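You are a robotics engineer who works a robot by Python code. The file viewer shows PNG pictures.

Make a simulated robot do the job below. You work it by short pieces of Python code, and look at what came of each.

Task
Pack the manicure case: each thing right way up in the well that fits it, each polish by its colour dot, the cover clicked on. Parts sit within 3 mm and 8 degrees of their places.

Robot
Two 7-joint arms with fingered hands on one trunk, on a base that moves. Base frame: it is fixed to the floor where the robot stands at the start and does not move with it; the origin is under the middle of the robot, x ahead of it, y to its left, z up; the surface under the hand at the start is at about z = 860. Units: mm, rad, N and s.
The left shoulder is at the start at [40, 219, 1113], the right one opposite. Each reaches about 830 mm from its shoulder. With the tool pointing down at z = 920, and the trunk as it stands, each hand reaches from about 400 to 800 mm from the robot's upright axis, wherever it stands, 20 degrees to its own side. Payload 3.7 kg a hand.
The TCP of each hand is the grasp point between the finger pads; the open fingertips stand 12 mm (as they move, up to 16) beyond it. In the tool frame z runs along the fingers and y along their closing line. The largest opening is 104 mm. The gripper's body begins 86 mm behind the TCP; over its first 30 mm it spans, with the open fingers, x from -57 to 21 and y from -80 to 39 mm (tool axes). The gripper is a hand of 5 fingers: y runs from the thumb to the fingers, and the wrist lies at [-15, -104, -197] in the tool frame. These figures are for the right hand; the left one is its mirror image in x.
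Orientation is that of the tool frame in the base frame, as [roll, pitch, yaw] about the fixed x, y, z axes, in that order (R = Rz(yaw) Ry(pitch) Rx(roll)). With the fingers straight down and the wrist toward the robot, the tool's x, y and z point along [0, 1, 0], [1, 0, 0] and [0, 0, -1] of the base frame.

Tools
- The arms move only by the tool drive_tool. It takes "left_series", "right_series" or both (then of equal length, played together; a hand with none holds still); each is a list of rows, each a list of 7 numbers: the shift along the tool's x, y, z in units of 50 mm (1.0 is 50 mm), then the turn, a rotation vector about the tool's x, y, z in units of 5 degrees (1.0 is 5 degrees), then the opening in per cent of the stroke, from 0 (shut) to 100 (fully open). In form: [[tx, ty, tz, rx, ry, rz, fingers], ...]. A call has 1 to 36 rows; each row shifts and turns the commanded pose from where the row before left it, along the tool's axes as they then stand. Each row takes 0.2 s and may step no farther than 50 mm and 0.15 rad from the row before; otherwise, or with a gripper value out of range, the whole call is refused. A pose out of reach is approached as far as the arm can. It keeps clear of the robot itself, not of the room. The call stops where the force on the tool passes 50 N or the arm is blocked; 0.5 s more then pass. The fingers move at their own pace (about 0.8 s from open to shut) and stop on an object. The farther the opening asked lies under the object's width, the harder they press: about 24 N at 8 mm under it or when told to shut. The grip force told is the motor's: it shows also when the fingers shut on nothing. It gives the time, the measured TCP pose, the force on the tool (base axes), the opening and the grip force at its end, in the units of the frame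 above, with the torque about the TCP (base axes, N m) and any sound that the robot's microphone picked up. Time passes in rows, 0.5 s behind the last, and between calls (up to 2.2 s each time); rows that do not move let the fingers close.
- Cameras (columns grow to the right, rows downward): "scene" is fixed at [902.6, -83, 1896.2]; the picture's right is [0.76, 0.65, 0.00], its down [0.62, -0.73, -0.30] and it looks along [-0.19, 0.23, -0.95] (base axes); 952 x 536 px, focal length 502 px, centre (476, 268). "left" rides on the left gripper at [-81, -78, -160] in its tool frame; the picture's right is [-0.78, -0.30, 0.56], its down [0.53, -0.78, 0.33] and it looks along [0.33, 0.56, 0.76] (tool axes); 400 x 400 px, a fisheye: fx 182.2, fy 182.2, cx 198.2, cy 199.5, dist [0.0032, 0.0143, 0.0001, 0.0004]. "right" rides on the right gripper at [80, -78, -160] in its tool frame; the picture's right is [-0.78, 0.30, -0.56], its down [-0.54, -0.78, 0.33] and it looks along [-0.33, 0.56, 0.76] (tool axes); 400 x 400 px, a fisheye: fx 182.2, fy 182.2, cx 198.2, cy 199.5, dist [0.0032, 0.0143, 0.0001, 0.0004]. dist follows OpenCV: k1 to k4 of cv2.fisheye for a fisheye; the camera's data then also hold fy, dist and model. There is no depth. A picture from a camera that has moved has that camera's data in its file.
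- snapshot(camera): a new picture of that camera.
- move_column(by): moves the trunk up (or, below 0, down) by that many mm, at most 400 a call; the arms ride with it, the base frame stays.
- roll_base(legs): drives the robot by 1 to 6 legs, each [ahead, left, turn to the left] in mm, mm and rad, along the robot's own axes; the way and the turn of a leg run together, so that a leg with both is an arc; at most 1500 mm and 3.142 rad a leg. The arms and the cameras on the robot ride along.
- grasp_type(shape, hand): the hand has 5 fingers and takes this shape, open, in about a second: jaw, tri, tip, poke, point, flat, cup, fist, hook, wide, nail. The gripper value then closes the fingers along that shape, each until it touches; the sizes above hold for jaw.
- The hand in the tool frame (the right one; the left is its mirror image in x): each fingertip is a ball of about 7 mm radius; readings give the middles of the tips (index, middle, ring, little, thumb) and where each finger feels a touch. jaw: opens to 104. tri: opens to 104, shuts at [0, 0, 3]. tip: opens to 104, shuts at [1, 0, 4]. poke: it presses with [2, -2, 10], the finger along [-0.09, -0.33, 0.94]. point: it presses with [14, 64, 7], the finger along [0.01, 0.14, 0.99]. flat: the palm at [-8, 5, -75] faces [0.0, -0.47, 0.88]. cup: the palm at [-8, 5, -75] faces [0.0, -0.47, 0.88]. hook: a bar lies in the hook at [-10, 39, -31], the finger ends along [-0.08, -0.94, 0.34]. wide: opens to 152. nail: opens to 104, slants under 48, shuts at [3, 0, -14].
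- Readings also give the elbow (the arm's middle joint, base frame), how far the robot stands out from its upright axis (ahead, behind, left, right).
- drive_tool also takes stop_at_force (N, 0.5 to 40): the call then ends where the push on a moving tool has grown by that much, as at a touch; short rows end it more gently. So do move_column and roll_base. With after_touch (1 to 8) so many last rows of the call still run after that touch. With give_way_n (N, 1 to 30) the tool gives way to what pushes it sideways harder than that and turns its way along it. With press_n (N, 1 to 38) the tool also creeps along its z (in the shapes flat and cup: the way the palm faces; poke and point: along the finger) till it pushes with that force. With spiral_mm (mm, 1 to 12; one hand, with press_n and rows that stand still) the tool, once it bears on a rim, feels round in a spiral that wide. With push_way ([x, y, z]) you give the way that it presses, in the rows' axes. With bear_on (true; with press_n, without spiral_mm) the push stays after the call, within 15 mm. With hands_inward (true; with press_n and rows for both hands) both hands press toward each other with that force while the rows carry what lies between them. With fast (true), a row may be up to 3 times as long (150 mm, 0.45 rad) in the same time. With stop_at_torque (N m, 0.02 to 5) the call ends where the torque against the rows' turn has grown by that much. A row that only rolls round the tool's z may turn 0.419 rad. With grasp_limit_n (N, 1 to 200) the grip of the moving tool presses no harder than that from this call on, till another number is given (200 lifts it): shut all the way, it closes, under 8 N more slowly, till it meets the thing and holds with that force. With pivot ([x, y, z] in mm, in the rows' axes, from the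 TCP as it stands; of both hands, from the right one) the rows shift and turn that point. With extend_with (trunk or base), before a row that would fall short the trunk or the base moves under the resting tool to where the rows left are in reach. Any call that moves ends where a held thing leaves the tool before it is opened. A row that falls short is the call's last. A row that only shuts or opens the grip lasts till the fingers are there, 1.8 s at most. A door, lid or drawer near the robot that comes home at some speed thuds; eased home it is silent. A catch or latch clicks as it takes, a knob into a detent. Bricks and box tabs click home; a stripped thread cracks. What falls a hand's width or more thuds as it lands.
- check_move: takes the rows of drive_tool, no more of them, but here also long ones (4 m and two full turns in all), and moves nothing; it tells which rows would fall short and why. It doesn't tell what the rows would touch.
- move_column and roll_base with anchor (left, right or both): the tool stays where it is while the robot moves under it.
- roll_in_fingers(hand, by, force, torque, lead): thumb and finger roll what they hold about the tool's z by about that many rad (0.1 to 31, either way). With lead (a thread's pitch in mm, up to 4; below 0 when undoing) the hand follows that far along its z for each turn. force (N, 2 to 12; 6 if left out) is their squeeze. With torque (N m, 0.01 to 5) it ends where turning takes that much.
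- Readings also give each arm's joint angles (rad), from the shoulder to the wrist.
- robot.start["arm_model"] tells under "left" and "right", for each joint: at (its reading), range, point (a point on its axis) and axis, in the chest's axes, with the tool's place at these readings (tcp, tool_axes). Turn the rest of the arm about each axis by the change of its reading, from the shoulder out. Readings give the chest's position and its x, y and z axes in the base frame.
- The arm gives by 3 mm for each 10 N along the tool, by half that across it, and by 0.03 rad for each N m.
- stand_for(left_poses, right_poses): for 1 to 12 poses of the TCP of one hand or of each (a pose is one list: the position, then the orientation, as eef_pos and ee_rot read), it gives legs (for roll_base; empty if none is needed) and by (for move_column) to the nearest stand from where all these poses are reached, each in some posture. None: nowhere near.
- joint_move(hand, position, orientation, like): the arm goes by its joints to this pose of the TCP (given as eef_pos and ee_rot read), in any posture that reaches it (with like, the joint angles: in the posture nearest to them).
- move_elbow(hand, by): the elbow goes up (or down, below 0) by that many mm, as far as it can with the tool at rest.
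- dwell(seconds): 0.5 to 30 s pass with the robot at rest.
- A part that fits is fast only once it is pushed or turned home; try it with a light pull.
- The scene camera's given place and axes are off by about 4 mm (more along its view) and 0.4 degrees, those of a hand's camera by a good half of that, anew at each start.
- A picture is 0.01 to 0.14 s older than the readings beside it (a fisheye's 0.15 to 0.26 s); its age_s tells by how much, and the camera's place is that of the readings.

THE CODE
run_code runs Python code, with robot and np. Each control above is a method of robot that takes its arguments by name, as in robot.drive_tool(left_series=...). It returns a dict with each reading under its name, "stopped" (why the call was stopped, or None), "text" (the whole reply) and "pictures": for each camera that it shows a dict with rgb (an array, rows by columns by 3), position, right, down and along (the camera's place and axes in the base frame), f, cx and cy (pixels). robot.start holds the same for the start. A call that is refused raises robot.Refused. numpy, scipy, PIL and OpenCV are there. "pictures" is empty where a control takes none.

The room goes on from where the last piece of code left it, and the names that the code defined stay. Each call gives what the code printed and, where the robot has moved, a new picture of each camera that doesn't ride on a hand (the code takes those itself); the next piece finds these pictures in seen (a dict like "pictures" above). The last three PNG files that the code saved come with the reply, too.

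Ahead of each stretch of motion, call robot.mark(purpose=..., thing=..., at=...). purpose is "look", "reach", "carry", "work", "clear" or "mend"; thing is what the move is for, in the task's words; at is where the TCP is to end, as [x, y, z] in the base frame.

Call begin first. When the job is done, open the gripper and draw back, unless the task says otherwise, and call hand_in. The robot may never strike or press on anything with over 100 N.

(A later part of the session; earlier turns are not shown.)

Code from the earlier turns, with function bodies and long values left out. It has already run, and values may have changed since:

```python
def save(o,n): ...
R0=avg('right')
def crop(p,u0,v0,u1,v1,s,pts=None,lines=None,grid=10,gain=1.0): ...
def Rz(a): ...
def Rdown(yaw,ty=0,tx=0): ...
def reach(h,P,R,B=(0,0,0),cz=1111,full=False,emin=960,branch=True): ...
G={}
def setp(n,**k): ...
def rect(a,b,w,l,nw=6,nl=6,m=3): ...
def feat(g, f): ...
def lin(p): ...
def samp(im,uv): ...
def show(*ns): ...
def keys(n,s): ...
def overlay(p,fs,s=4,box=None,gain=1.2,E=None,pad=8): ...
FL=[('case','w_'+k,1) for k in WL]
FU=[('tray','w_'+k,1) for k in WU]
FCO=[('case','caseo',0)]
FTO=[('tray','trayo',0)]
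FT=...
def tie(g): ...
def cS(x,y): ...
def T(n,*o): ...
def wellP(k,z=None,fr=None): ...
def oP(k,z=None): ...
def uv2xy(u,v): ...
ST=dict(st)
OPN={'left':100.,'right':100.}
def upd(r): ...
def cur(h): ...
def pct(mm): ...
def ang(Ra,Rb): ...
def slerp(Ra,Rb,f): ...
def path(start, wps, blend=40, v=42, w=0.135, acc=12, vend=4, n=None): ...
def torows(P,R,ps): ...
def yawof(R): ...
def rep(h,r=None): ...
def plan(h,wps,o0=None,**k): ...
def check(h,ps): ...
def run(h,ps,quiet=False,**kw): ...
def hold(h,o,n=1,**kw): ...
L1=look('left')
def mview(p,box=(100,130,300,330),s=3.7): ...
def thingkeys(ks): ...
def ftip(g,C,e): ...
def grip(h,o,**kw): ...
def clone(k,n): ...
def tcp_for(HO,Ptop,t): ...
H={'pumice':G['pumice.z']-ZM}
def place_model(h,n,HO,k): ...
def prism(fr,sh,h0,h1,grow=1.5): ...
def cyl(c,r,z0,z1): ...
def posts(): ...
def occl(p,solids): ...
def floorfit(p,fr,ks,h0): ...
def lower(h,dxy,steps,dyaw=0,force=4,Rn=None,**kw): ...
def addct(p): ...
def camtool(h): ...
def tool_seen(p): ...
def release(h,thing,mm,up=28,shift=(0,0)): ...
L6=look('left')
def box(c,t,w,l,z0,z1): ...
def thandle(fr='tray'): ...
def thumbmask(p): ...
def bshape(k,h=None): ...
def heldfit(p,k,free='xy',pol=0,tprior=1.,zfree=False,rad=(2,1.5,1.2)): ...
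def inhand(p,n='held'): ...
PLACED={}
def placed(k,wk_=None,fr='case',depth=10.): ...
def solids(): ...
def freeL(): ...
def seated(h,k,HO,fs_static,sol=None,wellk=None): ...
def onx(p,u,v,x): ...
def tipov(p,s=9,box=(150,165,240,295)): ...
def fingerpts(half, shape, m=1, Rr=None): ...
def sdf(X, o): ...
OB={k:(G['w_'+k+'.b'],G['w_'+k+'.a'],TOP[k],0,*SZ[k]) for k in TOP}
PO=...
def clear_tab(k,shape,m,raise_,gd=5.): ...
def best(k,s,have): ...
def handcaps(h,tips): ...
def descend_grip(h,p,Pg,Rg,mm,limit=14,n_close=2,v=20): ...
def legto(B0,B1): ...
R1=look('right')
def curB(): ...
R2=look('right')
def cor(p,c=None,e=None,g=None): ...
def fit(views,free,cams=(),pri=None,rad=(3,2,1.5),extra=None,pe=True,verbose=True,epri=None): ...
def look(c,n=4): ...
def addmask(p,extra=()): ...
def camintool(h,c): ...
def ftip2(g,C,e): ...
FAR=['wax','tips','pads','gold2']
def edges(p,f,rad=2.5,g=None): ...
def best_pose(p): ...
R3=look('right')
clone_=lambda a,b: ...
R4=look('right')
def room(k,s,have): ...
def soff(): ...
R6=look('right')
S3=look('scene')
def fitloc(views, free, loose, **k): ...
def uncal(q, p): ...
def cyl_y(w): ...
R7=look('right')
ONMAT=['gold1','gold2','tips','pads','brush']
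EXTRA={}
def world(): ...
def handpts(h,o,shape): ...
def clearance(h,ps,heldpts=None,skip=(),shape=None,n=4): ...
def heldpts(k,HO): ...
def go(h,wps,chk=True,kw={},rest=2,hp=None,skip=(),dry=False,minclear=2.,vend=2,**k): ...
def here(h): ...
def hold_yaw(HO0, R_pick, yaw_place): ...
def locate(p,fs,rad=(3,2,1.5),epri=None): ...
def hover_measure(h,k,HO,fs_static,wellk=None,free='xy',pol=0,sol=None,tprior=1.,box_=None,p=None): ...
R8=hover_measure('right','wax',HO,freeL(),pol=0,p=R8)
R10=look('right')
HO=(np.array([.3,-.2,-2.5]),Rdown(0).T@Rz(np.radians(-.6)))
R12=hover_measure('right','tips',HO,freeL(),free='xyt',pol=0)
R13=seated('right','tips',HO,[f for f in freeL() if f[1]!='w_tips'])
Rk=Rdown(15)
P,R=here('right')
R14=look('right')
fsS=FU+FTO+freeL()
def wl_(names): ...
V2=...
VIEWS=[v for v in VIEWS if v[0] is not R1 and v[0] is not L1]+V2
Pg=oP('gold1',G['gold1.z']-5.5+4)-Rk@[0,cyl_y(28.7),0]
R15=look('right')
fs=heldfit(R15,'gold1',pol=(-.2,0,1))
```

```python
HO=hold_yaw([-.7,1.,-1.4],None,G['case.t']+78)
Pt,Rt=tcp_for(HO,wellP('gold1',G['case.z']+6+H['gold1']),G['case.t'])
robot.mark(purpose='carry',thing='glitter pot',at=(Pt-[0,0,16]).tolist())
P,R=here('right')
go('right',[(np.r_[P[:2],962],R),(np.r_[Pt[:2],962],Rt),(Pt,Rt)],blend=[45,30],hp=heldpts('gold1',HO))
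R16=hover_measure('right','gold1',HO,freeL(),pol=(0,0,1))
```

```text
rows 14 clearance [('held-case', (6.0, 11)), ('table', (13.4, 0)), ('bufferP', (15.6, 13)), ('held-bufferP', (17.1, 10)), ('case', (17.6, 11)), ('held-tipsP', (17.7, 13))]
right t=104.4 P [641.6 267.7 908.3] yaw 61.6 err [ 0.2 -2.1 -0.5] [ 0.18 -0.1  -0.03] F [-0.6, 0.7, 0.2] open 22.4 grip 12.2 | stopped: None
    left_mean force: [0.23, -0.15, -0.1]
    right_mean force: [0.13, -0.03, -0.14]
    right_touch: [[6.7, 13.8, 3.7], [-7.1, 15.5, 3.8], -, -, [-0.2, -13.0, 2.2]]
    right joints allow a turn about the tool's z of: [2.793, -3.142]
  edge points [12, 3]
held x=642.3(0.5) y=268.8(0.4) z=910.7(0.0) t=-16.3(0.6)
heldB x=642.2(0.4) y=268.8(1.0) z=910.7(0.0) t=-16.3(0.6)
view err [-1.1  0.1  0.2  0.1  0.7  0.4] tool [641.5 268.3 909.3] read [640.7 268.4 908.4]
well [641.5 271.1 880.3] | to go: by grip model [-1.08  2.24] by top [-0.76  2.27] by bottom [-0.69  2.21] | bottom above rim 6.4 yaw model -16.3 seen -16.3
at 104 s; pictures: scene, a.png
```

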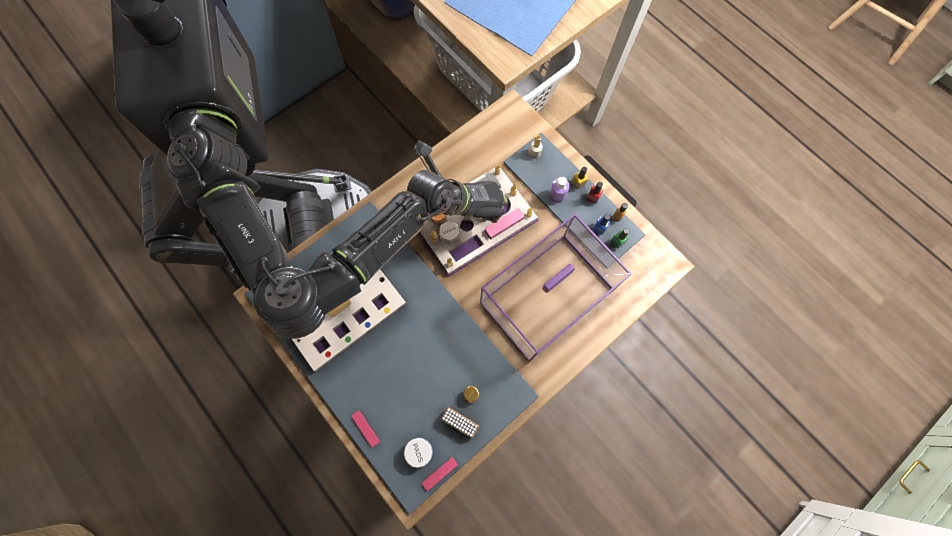

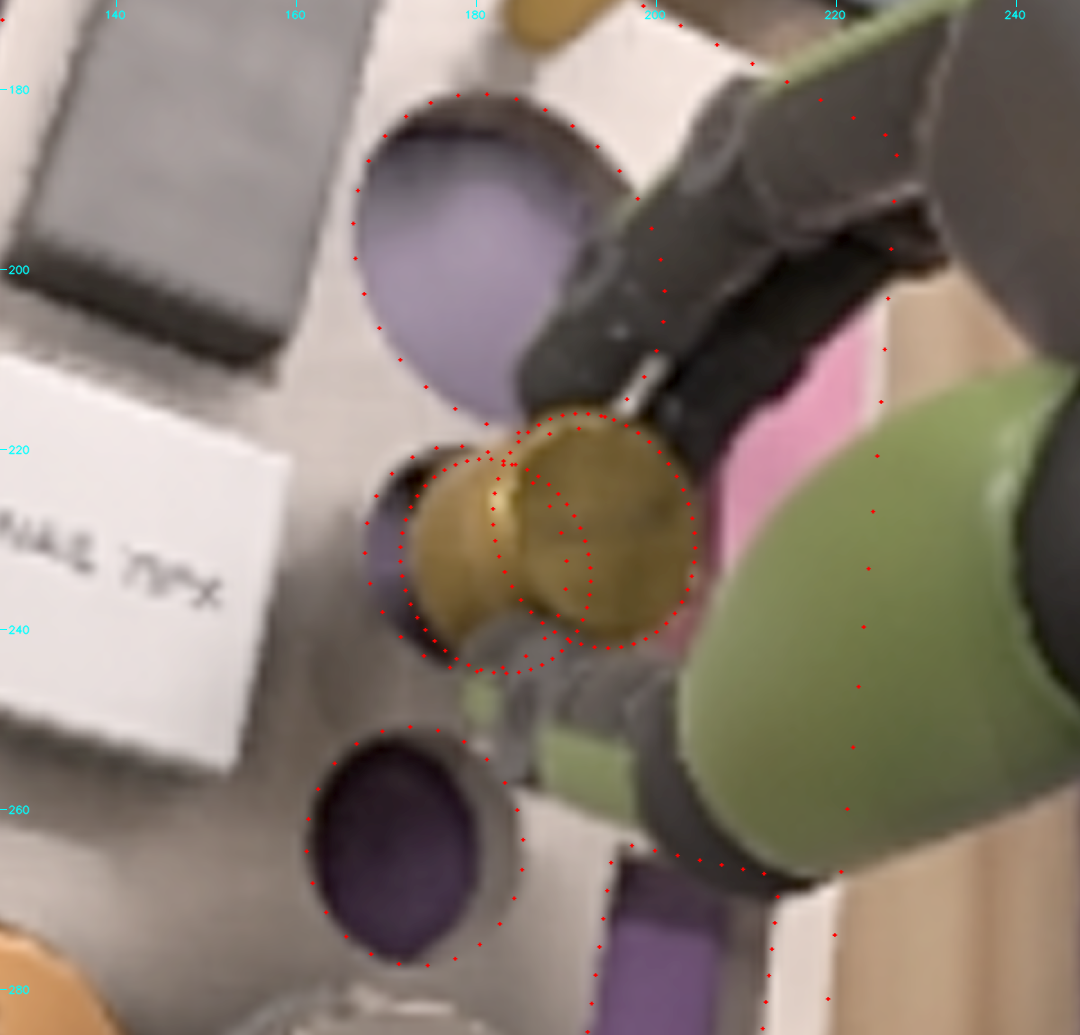

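```python
r=lower('right',(-1.,2.2),[1,2,2.5,3,3,2.5,2])
R17=seated('right','gold1',HO,[f for f in freeL() if f[1]!='w_gold1'])
# brush block and bristle heights from the earlier pictures
G['s_brush.w']=70;G['s_brush.l']=27;setp('brush',x=886.8,y=-88.5,z=884,t=99.7)
setp('bris',w=62,l=20,h=11);G['b_brush.w']=70;G['b_brush.l']=27;G['b_brush.h']=-16.5
fb=[FT['brush'],('brush','bris',0),('brush','b_brush',0)]
a=overlay(R10,fb,11,box=(215,250,275,315));b=overlay(R7,fb,11,box=(200,250,260,315));c=overlay(S3,fb,15,box=(436,400,486,443.3))
h_=min(x.shape[0] for x in(a,b));save(np.hstack([a[:h_],b[:h_]]),'b.png');save(c,'c.png')
```

```text
right t=106.2 P [641.2 269.5 892.5] yaw 61.6 err [ 0.6 -0.4  0.2] [0. 0. 0.] F [0.3, 0.0, -0.1] open 22.4 grip 11.9 | stopped: None
    right_touch: [[6.4, 14.6, 3.5], [-7.2, 15.4, 4.2], -, -, [0.0, -12.3, 2.7]]
    right joints allow a turn about the tool's z of: [2.618, -3.142]
bottom below rim 9.3 off [-0.2  0. ]
at 106 s; pictures: scene, a.png, b.png, c.png
```

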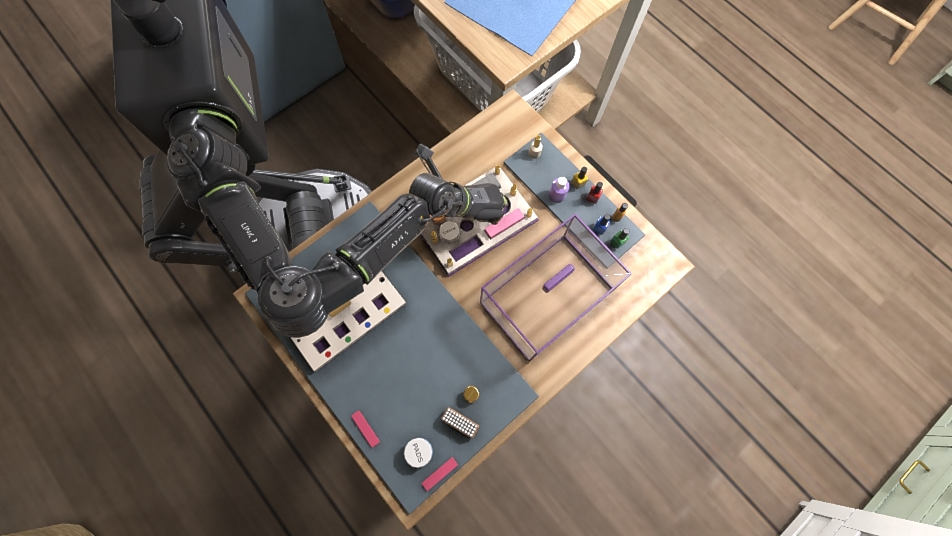

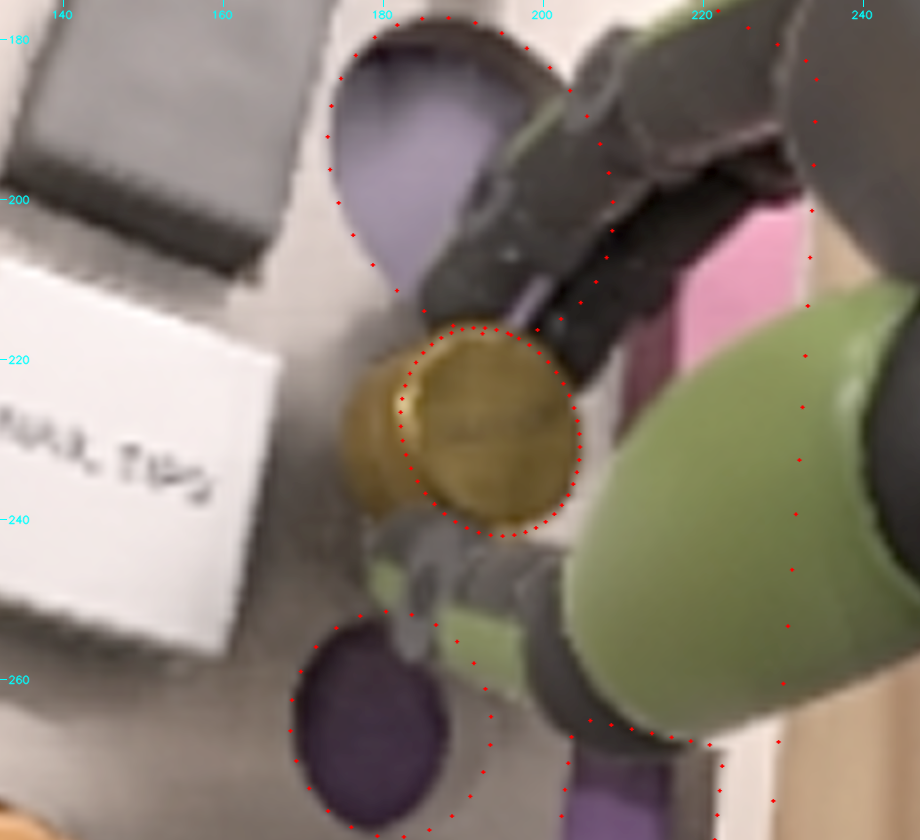

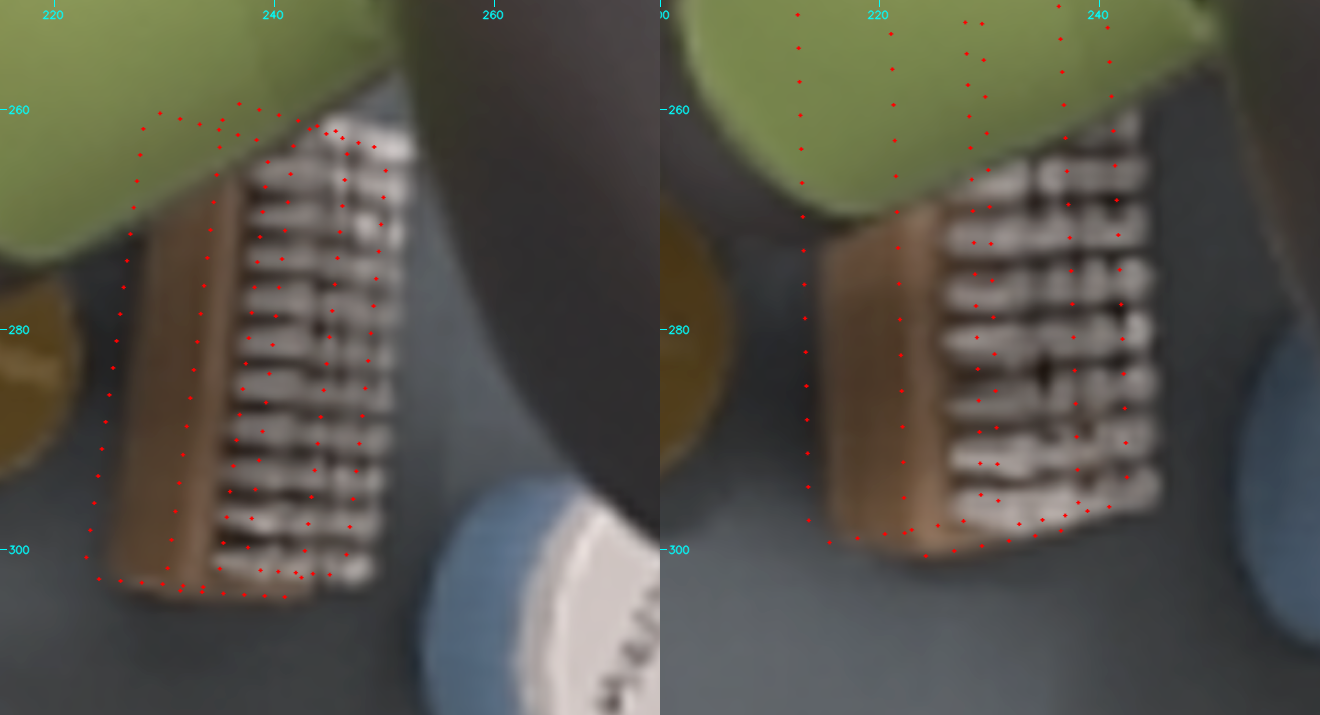

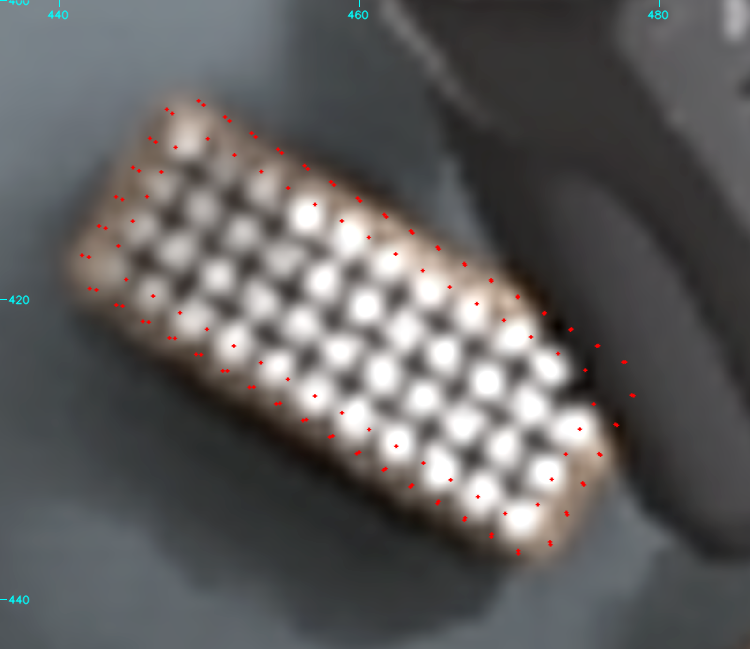

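```python
setp('brush',x=886.4,y=-89.2,z=885,t=99.6);G['s_brush.w']=70.5;H['brush']=17.3;G['bris.h']=13;G['bris.w']=65;G['bris.l']=23
Rk=Rdown(G['brush.t']-180);OFFB=16.
Pg=oP('brush',G['brush.z']-4.2+4)+Rk@[OFFB,.4,0];print(Pg,reach('right',Pg,Rk,curB(),1114,full=True))
for o in (12,16,20):
    P_,R_=fingerpts(13.5+7+2.5,'tri',1);X=np.array([OB['brush'][0],OB['brush'][1]+o,7.8+4])+P_@Rdown(0).T
    print(o,{j:round(float((sdf(X,OB[j])-R_).min()),1) for j in ['cream','buffer','gold1','gold2']},min((sdf(X,q)-R_).min() for q in PO))
release('right','glitter pot',35,up=32);placed('gold1')
robot.mark(purpose='reach',thing='nail brush',at=Pg.tolist())
P,R=here('right')
ps=go('right',[(np.r_[P[:2],965],R),((690,20,965),Rdown(-10),pct(42)),(np.r_[Pg[:2]-[8,0],955],Rk),(np.r_[Pg[:2],922],Rk)],blend=[30,110,28],dry=True)
print(check('right',ps+[(Pg-soff(),Rk,40)]))
```

```text
[902.24264409 -86.92609847 884.8       ] (np.float64(0.14474857448512693), array([ 1.79295962,  1.05071993, -2.40807634,  0.56752768,  1.54655087,
       -1.48792293,  1.84246693]), array([ 592.98400064,  -66.05252152, 1137.38010843]))
12 {'cream': 0.9, 'buffer': 27.9, 'gold1': 37.8, 'gold2': 2.6} 30.624683672448008
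16 {'cream': 4.0, 'buffer': 24.1, 'gold1': 33.9, 'gold2': -0.0} 32.17768456263532
20 {'cream': 7.4, 'buffer': 20.4, 'gold1': 30.1, 'gold2': -2.0} 34.05010456936537
right t=108.1 P [641.4 269.7 924.7] yaw 61.6 err [0.2 0.2 0.2] [0.03 0.05 0.  ] F [0.2, 0.0, -0.2] open 34.2 grip 0.0 | stopped: None
    right joints allow a turn about the tool's z of: [2.793, -2.967]
rows 25 clearance [('brush', (21.2, 22)), ('gold1P', (24.1, 0)), ('bufferP', (27.0, 0)), ('gold2', (28.8, 24)), ('tipsP', (31.5, 0)), ('pumiceP', (35.7, 0))]
every row is in reach
right fingertips at the last pose, as now bent (base frame): [[917.0, -110.0, 883.0], [899.0, -112.0, 883.0], [878.0, -84.0, 943.0], [867.0, -85.0, 949.0], [899.0, -61.0, 884.0]]
at 108 s; pictures: scene
```

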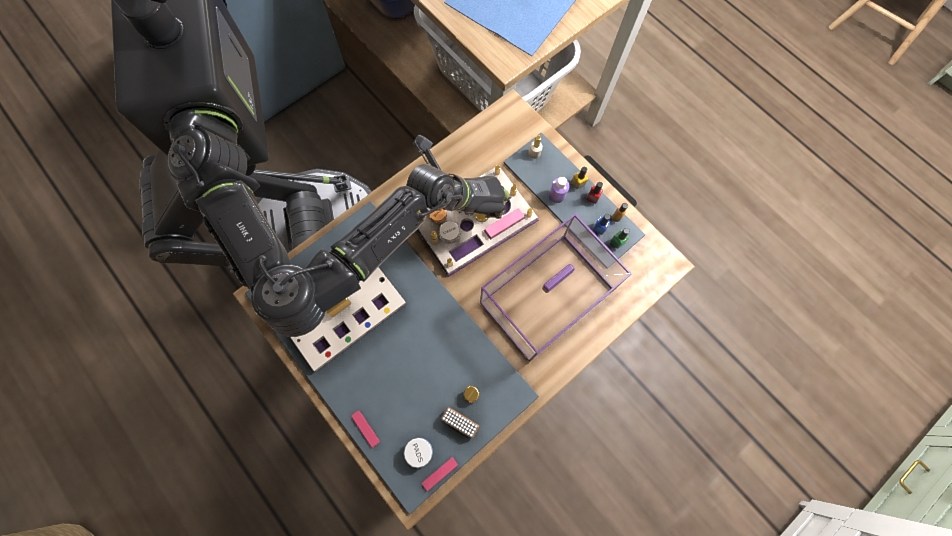

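```python
run('right',ps);print(ST['right_joint angles'],ST['right_elbow'],ST['chest position'])
R18=look('right');fsS=[FT[k] for k in ['gold2','pads','fileB','fileA']]+FU+FTO;occl(R18,[thandle()]);R18['e']=locate(R18,fsS)['e'];print(R18['e'].round(1),tool_seen(R18)[0])
G['b_brush.h']=-H['brush'];G['b_brush.w']=70.5
save(overlay(R18,fsS+fb,3.2,box=(0,0,400,400)),'a.png');save(overlay(R18,fb,12,pad=12),'b.png')
```

```text
right t=113.8 P [904.5 -86.5 924.9] yaw -80.2 err [1.3 1.2 3. ] [-0.13 -0.14  0.2 ] F [-0.5, -0.5, -1.0] open 40.1 grip 0.1 | stopped: None
    left_mean force: [0.18, -0.05, 0.15]
    right_mean force: [0.1, 0.45, -0.24]
    right joints allow a turn about the tool's z of: [0.0, -2.443]
[1.756, 1.1, -1.993, 0.553, 1.199, -1.639, 1.772] [590.0, -72.2, 1136.8] [75.9, 54.1, 1115.0]
[ 1.2 -1.2 -3.5  0.1  0.6  0.1] [902.83307553 -85.63220175 924.01216695]
at 114 s; pictures: scene, a.png, b.png
```

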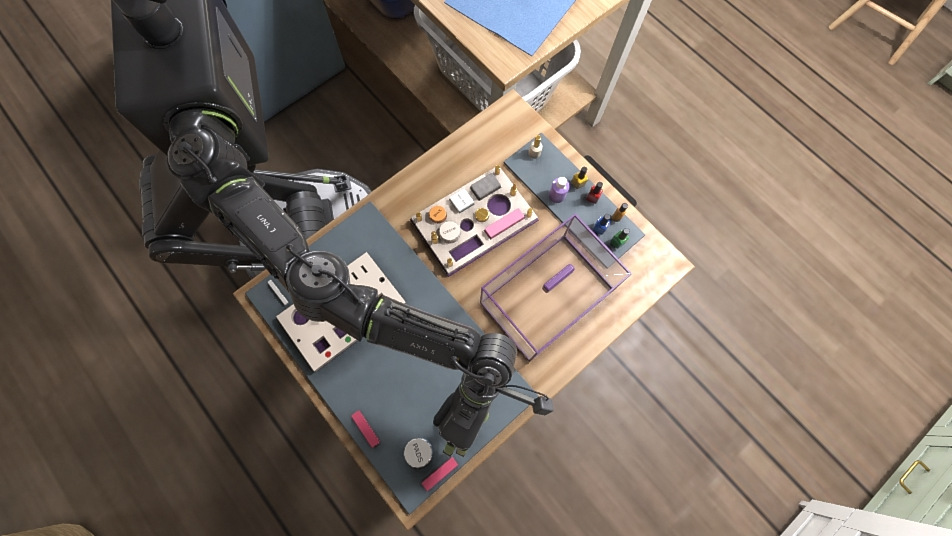

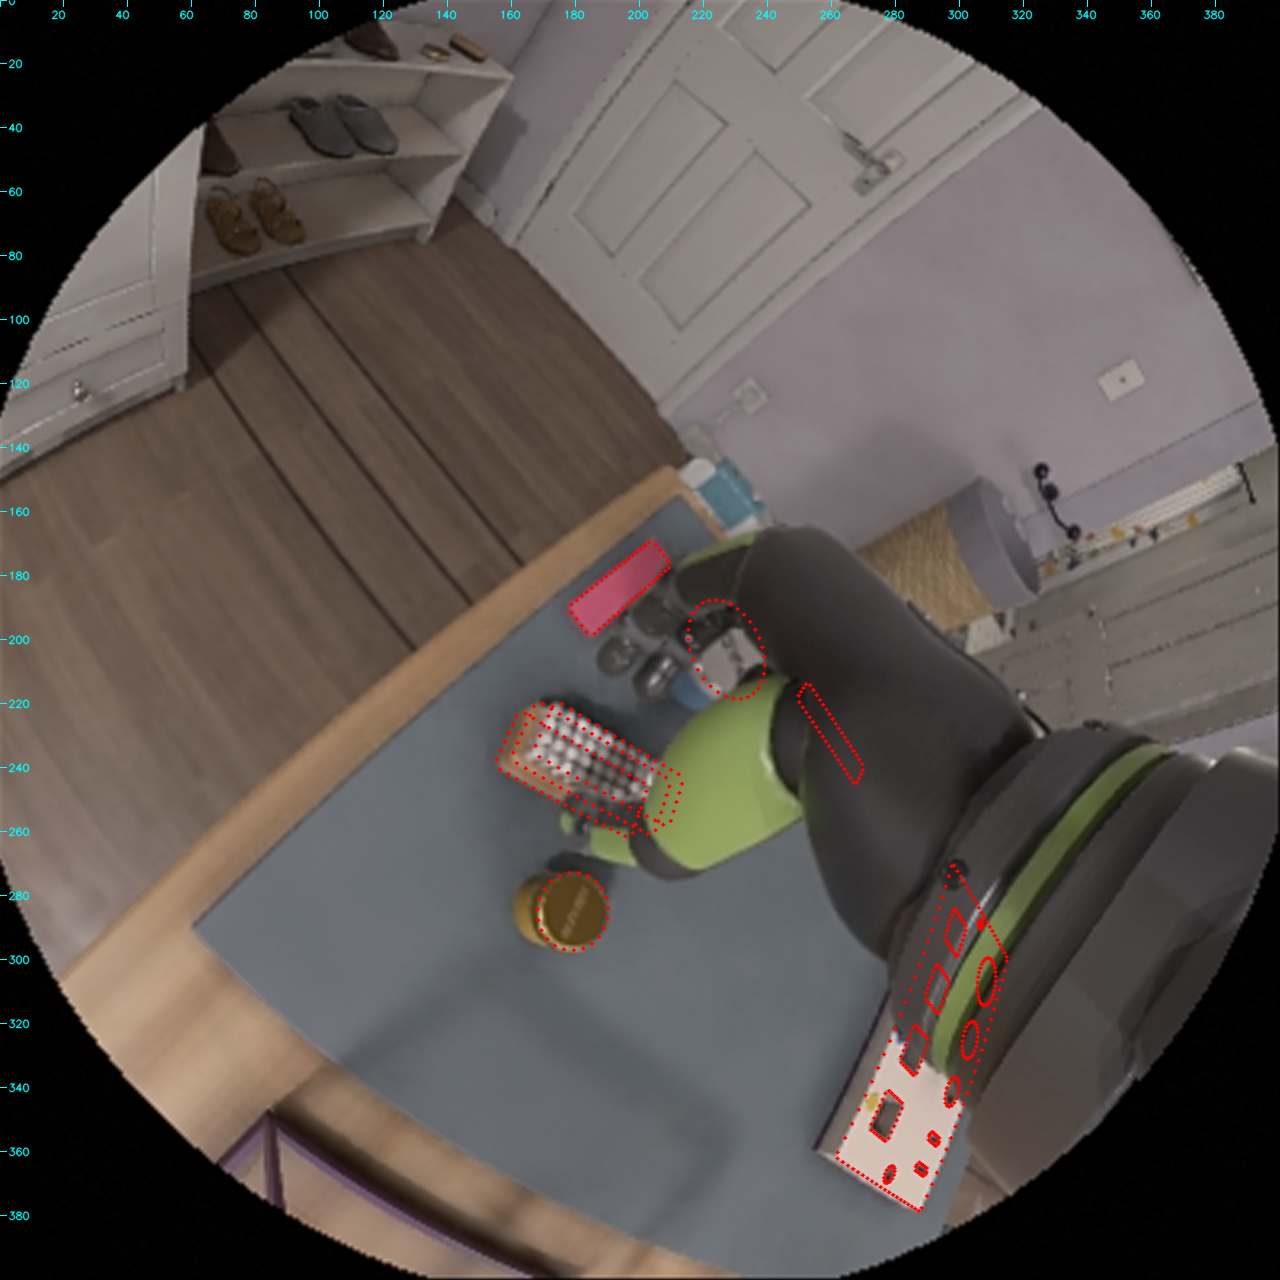

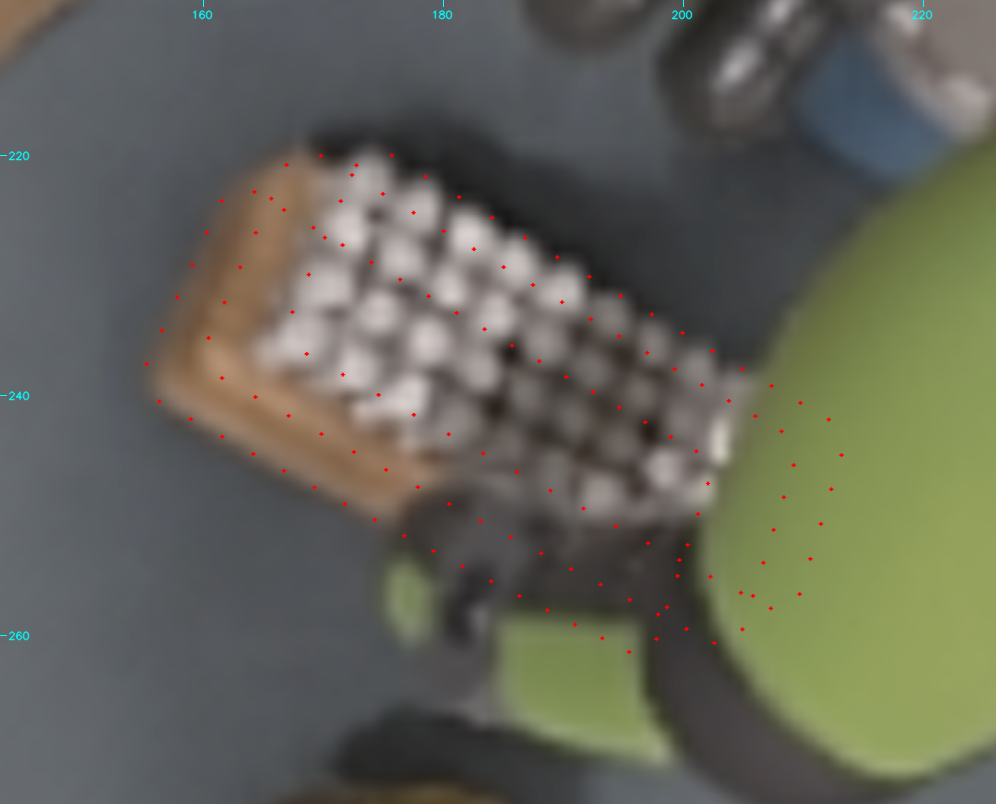

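```python
G['bris.h']=11.5;Pg[2]=884.2
descend_grip('right',R18,Pg,Rk,27-12,limit=16);ONMAT.remove('brush')
R19=look('right');occl(R19,[thandle()]);R19['e']=locate(R19,fsS)['e'];print(R19['e'].round(1),tool_seen(R19)[0],Pg)
clone('brush','held');print(inhand(R19)[0]);fs=heldfit(R19,'brush','xyt',pol=(-1,0,1),tprior=1);show('brush')
print(inhand(R19)[0],inhand(R19,'heldB')[0],G['held.t']-180-yawof(tool_seen(R19)[1]))
save(overlay(R19,fs+[('held','bris',0)],12,gain=1.4),'a.png')
```

```text
right t=116.4 P [904.5 -86.8 885. ] yaw -80.7 err [0.7 1.  0.3] [-0.11  0.07 -0.15] F [-0.6, -0.7, 0.2] open 24.0 grip 16.0 | stopped: None
    left_mean force: [-0.12, -0.02, 0.11]
    right_mean force: [0.05, -0.01, -0.12]
    right_touch: [[9.3, 13.6, 4.7], [-8.8, 14.6, 3.3], -, -, [-0.9, -13.4, 3.8]]
    right joints allow a turn about the tool's z of: [0.0, -2.443]
   tips [[9.0, 18.0, 3.9], [-8.6, 18.0, 4.0], [-23.3, -8.0, -61.9], [-36.7, -7.9, -66.6], [-0.1, -19.1, 3.2]]
[ 0.1 -1.6 -2.6  0.2  1.6 -0.2] [902.508998   -87.01937437 884.55826928] [902.24264409 -86.92609847 884.2       ]
[-16.24795026  -0.48612523  -0.46676068]
  edge points [12, 9]
held x=886.6(0.5) y=-90.0(0.6) z=885.0(0.0) t=99.7(0.9)
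heldB x=885.9(0.3) y=-91.5(0.6) z=885.0(0.0) t=99.7(0.9)
brush x=886.4(0.3) y=-89.2(0.2) z=885.0(0.5) t=99.6(0.4)
[-16.20654108   0.31730434  -0.46554118] [-17.11710751   1.73501413  -0.4648621 ] 0.2710816674074721
at 116 s; pictures: scene, a.png
```

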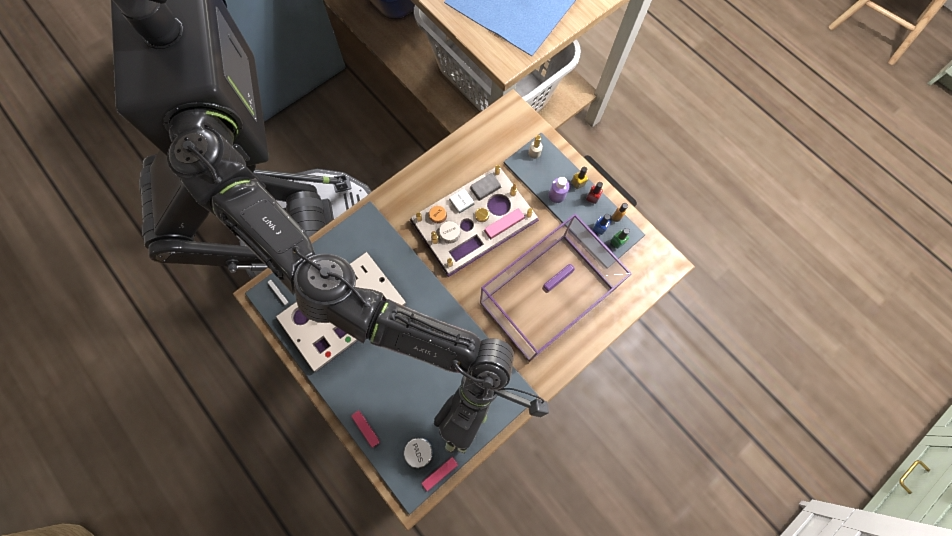

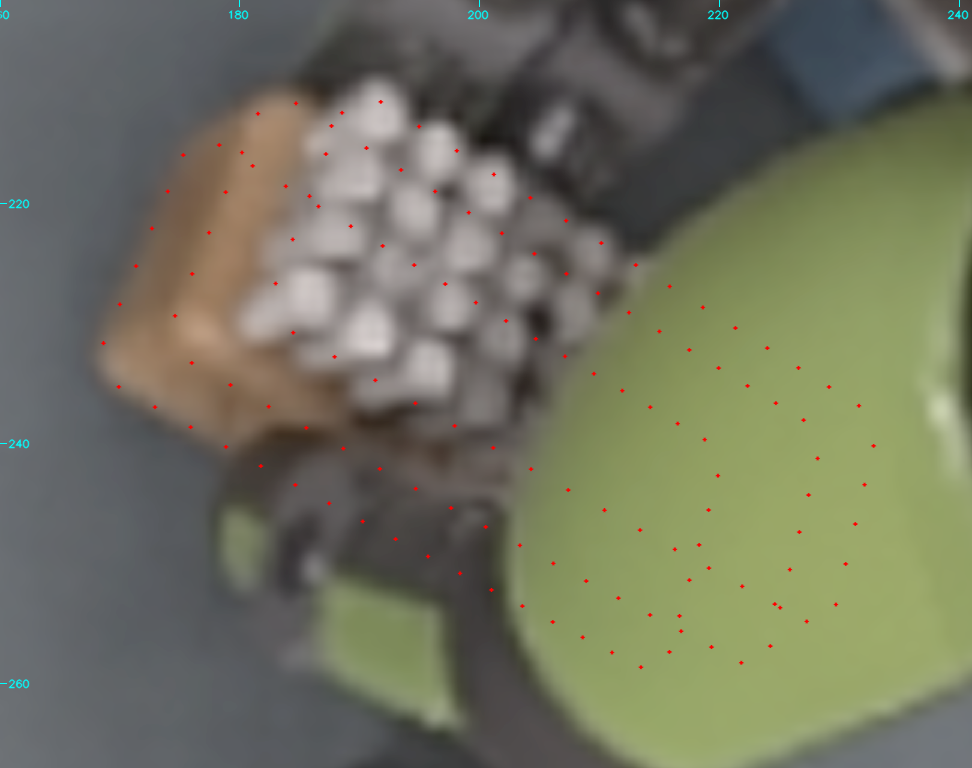

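```python
HO=(np.array([-16.2,-.3,-.5]),Rdown(0).T@Rz(np.radians(0.)))
Pt,Rt=tcp_for(HO,wellP('brush',G['case.z']+6+H['brush']),G['case.t'])
robot.mark(purpose='carry',thing='nail brush',at=(Pt-[0,0,11.5]).tolist())
P,R=here('right')
go('right',[(np.r_[P[:2]-[3,0],945],R),((680,0,960),Rdown(-25)),(np.r_[Pt[:2],962],Rt),(Pt,Rt)],blend=[35,100,30],hp=heldpts('brush',HO))
print(ST['right_fingertips'])
R20=hover_measure('right','brush',HO,freeL(),free='xyt',pol=0)
save(np.hstack([crop(cor(p),160,200,230,260,10,gain=1.4) for p in (R19,R20)]),'b.png')
```

```text
rows 19 clearance [('held-case', (6.0, 16)), ('held-post1', (8.3, 15)), ('table', (9.4, 0)), ('case', (11.8, 18)), ('held-creamP', (12.5, 15)), ('creamP', (13.3, 16))]
right t=120.9 P [669.  205.2 904.8] yaw -16.2 err [-0.6 -1.3  1.8] [0.28 0.13 0.16] F [-0.5, -0.1, 0.7] open 24.1 grip 16.4 | stopped: None
    left_mean force: [0.14, -0.21, -0.02]
    right_mean force: [0.12, 0.19, -0.52]
    right_touch: [[9.3, 13.8, 2.5], [-8.8, 13.5, 3.5], -, -, [-1.4, -14.0, 2.4]]
    right joints allow a turn about the tool's z of: [1.396, -4.363]
[[9.0, 18.0, 3.9], [-9.5, 18.6, 4.0], [-24.7, -3.2, -65.3], [-36.8, -6.5, -71.2], [-1.6, -19.7, 0.8]]
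  edge points [16, 10]
held x=661.7(0.3) y=190.0(0.5) z=905.1(0.0) t=-16.5(0.7)
heldB x=663.1(0.4) y=189.5(0.3) z=905.1(0.0) t=-16.5(0.7)
view err [-1.7 -0.   0.6  0.7  0.4 -0.7] tool [667.  206.2 904.6] read [668.1 205.9 904.9]
well [663.8 191.7 880.3] | to go: by grip model [1.7  1.07] by top [2.14 1.76] by bottom [0.78 2.21] | bottom above rim 7.5 yaw model -16.2 seen -16.5
at 121 s; pictures: scene, a.png, b.png
```

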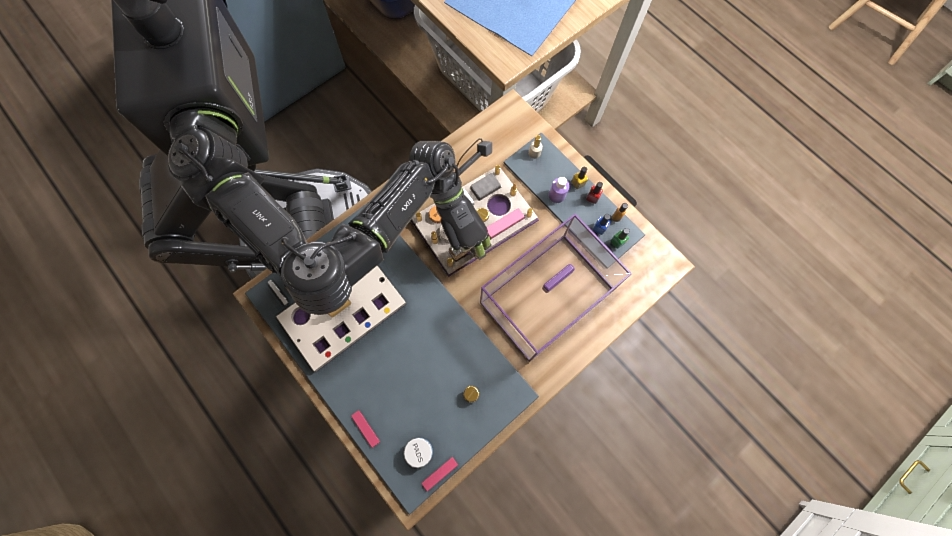

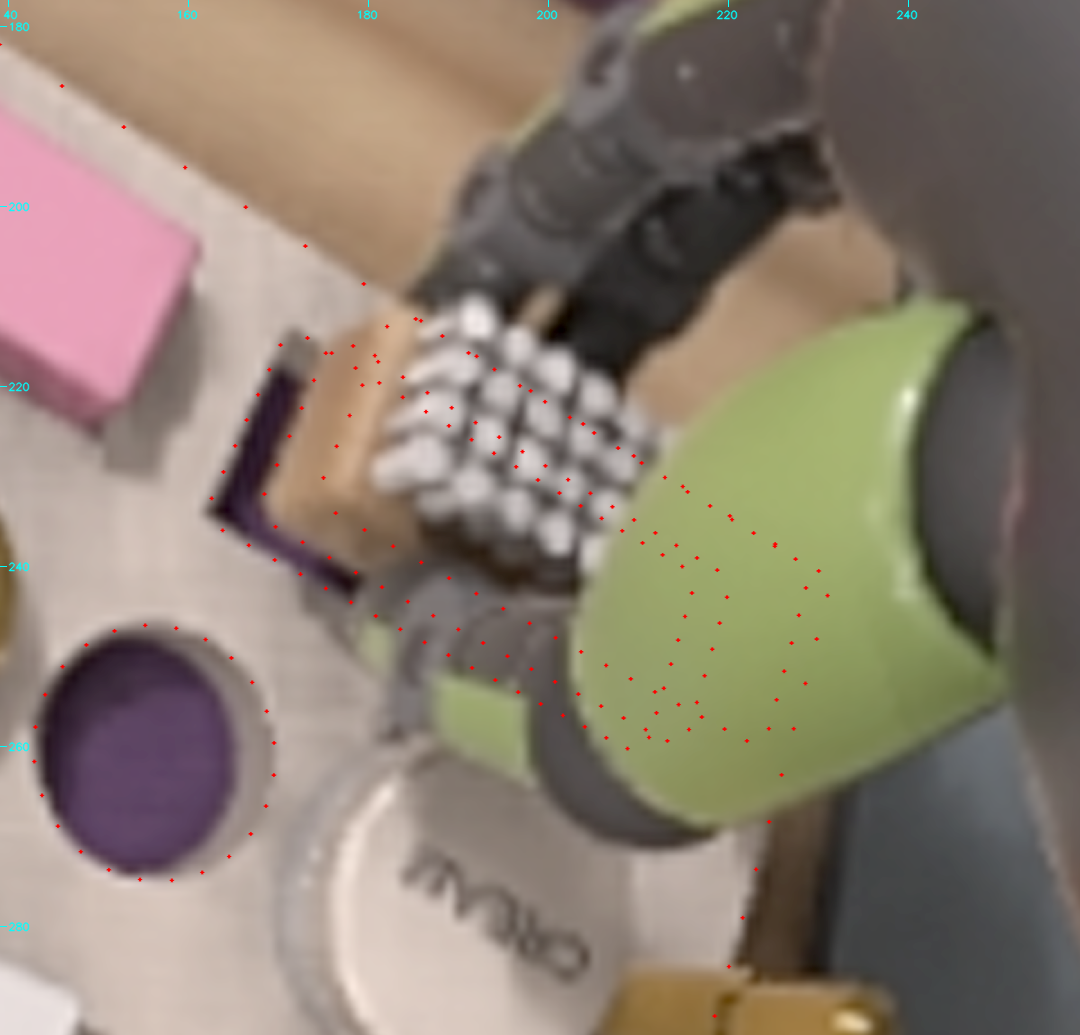

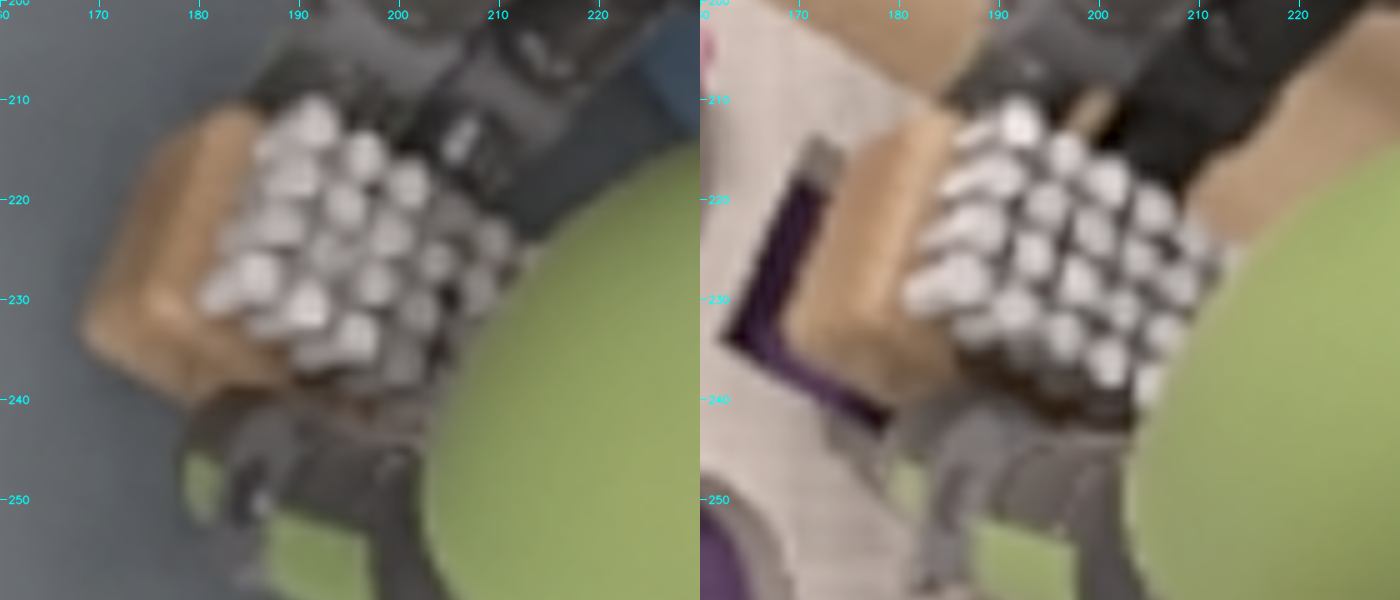

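```python
r=lower('right',(1.7,1.3),[1,1.5,2,2.5,2.5,2,1.2],dyaw=-.1,force=3)
R21=seated('right','brush',HO,[f for f in freeL() if f[1]!='w_brush'])
```

```text
right t=122.8 P [669.6 206.1 891.4] yaw -16.2 err [-1.1 -0.4 -0.7] [0.  0.  0.1] F [-0.3, -0.5, -0.9] open 24.1 grip 16.2 | stopped: stopped in row 7 (right hand): the force on the tool changed by as much as was asked; the commanded pose now lies on the row's line, as far along as the tool got
    right_touch: [[9.2, 13.1, 3.2], [-7.5, 13.0, 3.6], -, -, [-0.2, -14.7, 2.8]]
    right joints allow a turn about the tool's z of: [1.396, -4.363]
    stopped in row 7 (right hand): the force on the tool changed by as much as was asked; the commanded pose now lies on the row's line, as far along as the tool got
bottom below rim 4.5 off [ 0.1 -0.2]
at 123 s; pictures: scene, a.png
```

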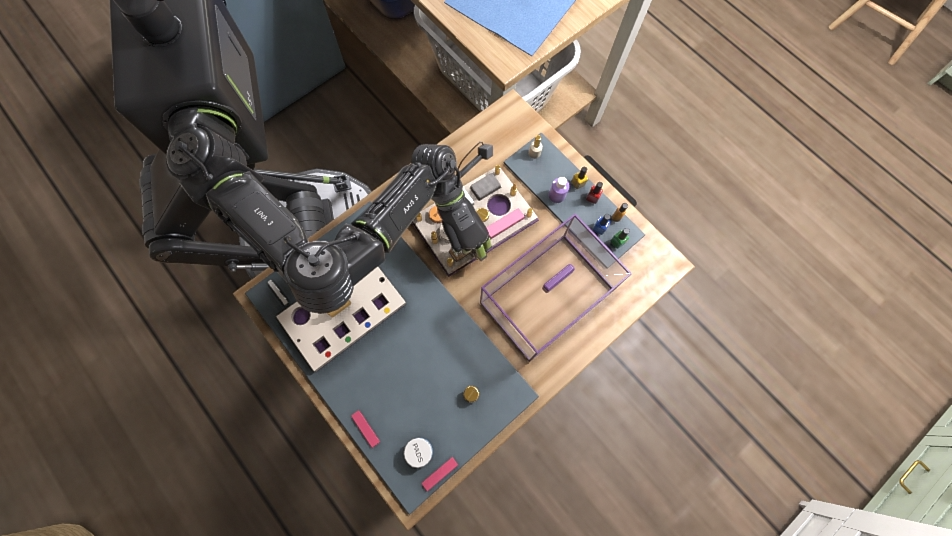

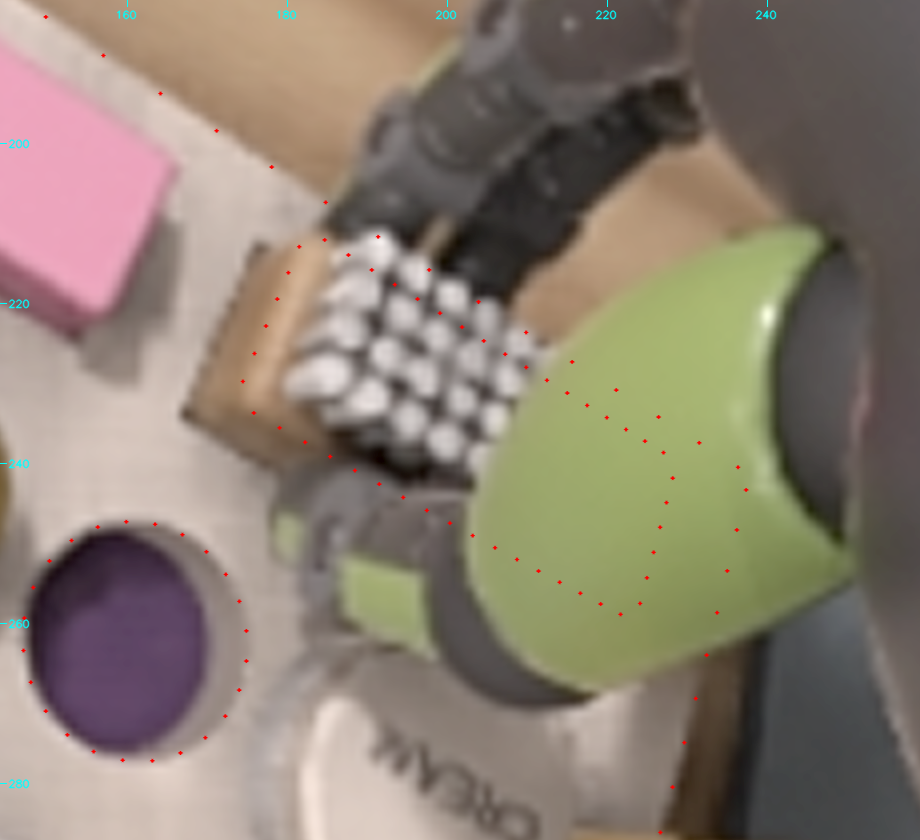

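```python
release('right','nail brush',33,up=66);placed('brush');G['brushP.z']+=0
EXTRA['bristles']=(G['brushP.x'],G['brushP.y'],G['brushP.z']+13,G['brushP.t'],66,24)
robot.mark(purpose='reach',thing='glitter pot',at=oP('gold2',G['gold2.z']-1).tolist())
r=upd(robot.grasp_type(shape='tip',hand='right'));OPN['right']=100.;print(ST['right_fingertips'],ST['right_opening'])
R22=look('right');S4=look('scene');occl(R22,solids()+[prism('brushP','bris',0,13)]);R22['e']=locate(R22,freeL())['e']
fP=[FT[n] for n,_ in PLACED.values()]
save(overlay(R22,freeL()+fP+[('brushP','bris',0)],6,box=(50,160,290,340)),'a.png');save(overlay(S4,freeL()+fP,9),'b.png')
```

```text
right t=125.1 P [669.8 207.2 958.4] yaw -16.2 err [0.2 1.1 1. ] [0. 0. 0.] F [-0.2, 0.3, -0.7] open 33.8 grip 0.0 | stopped: None
    right joints allow a turn about the tool's z of: [1.571, -4.363]
[[3.3, 58.4, 3.3], [-11.4, -2.7, -42.3], [-24.9, -6.5, -55.9], [-36.5, -8.7, -62.2], [-0.2, -57.7, 2.3]] 98.9
at 126 s; pictures: scene, a.png, b.png
```

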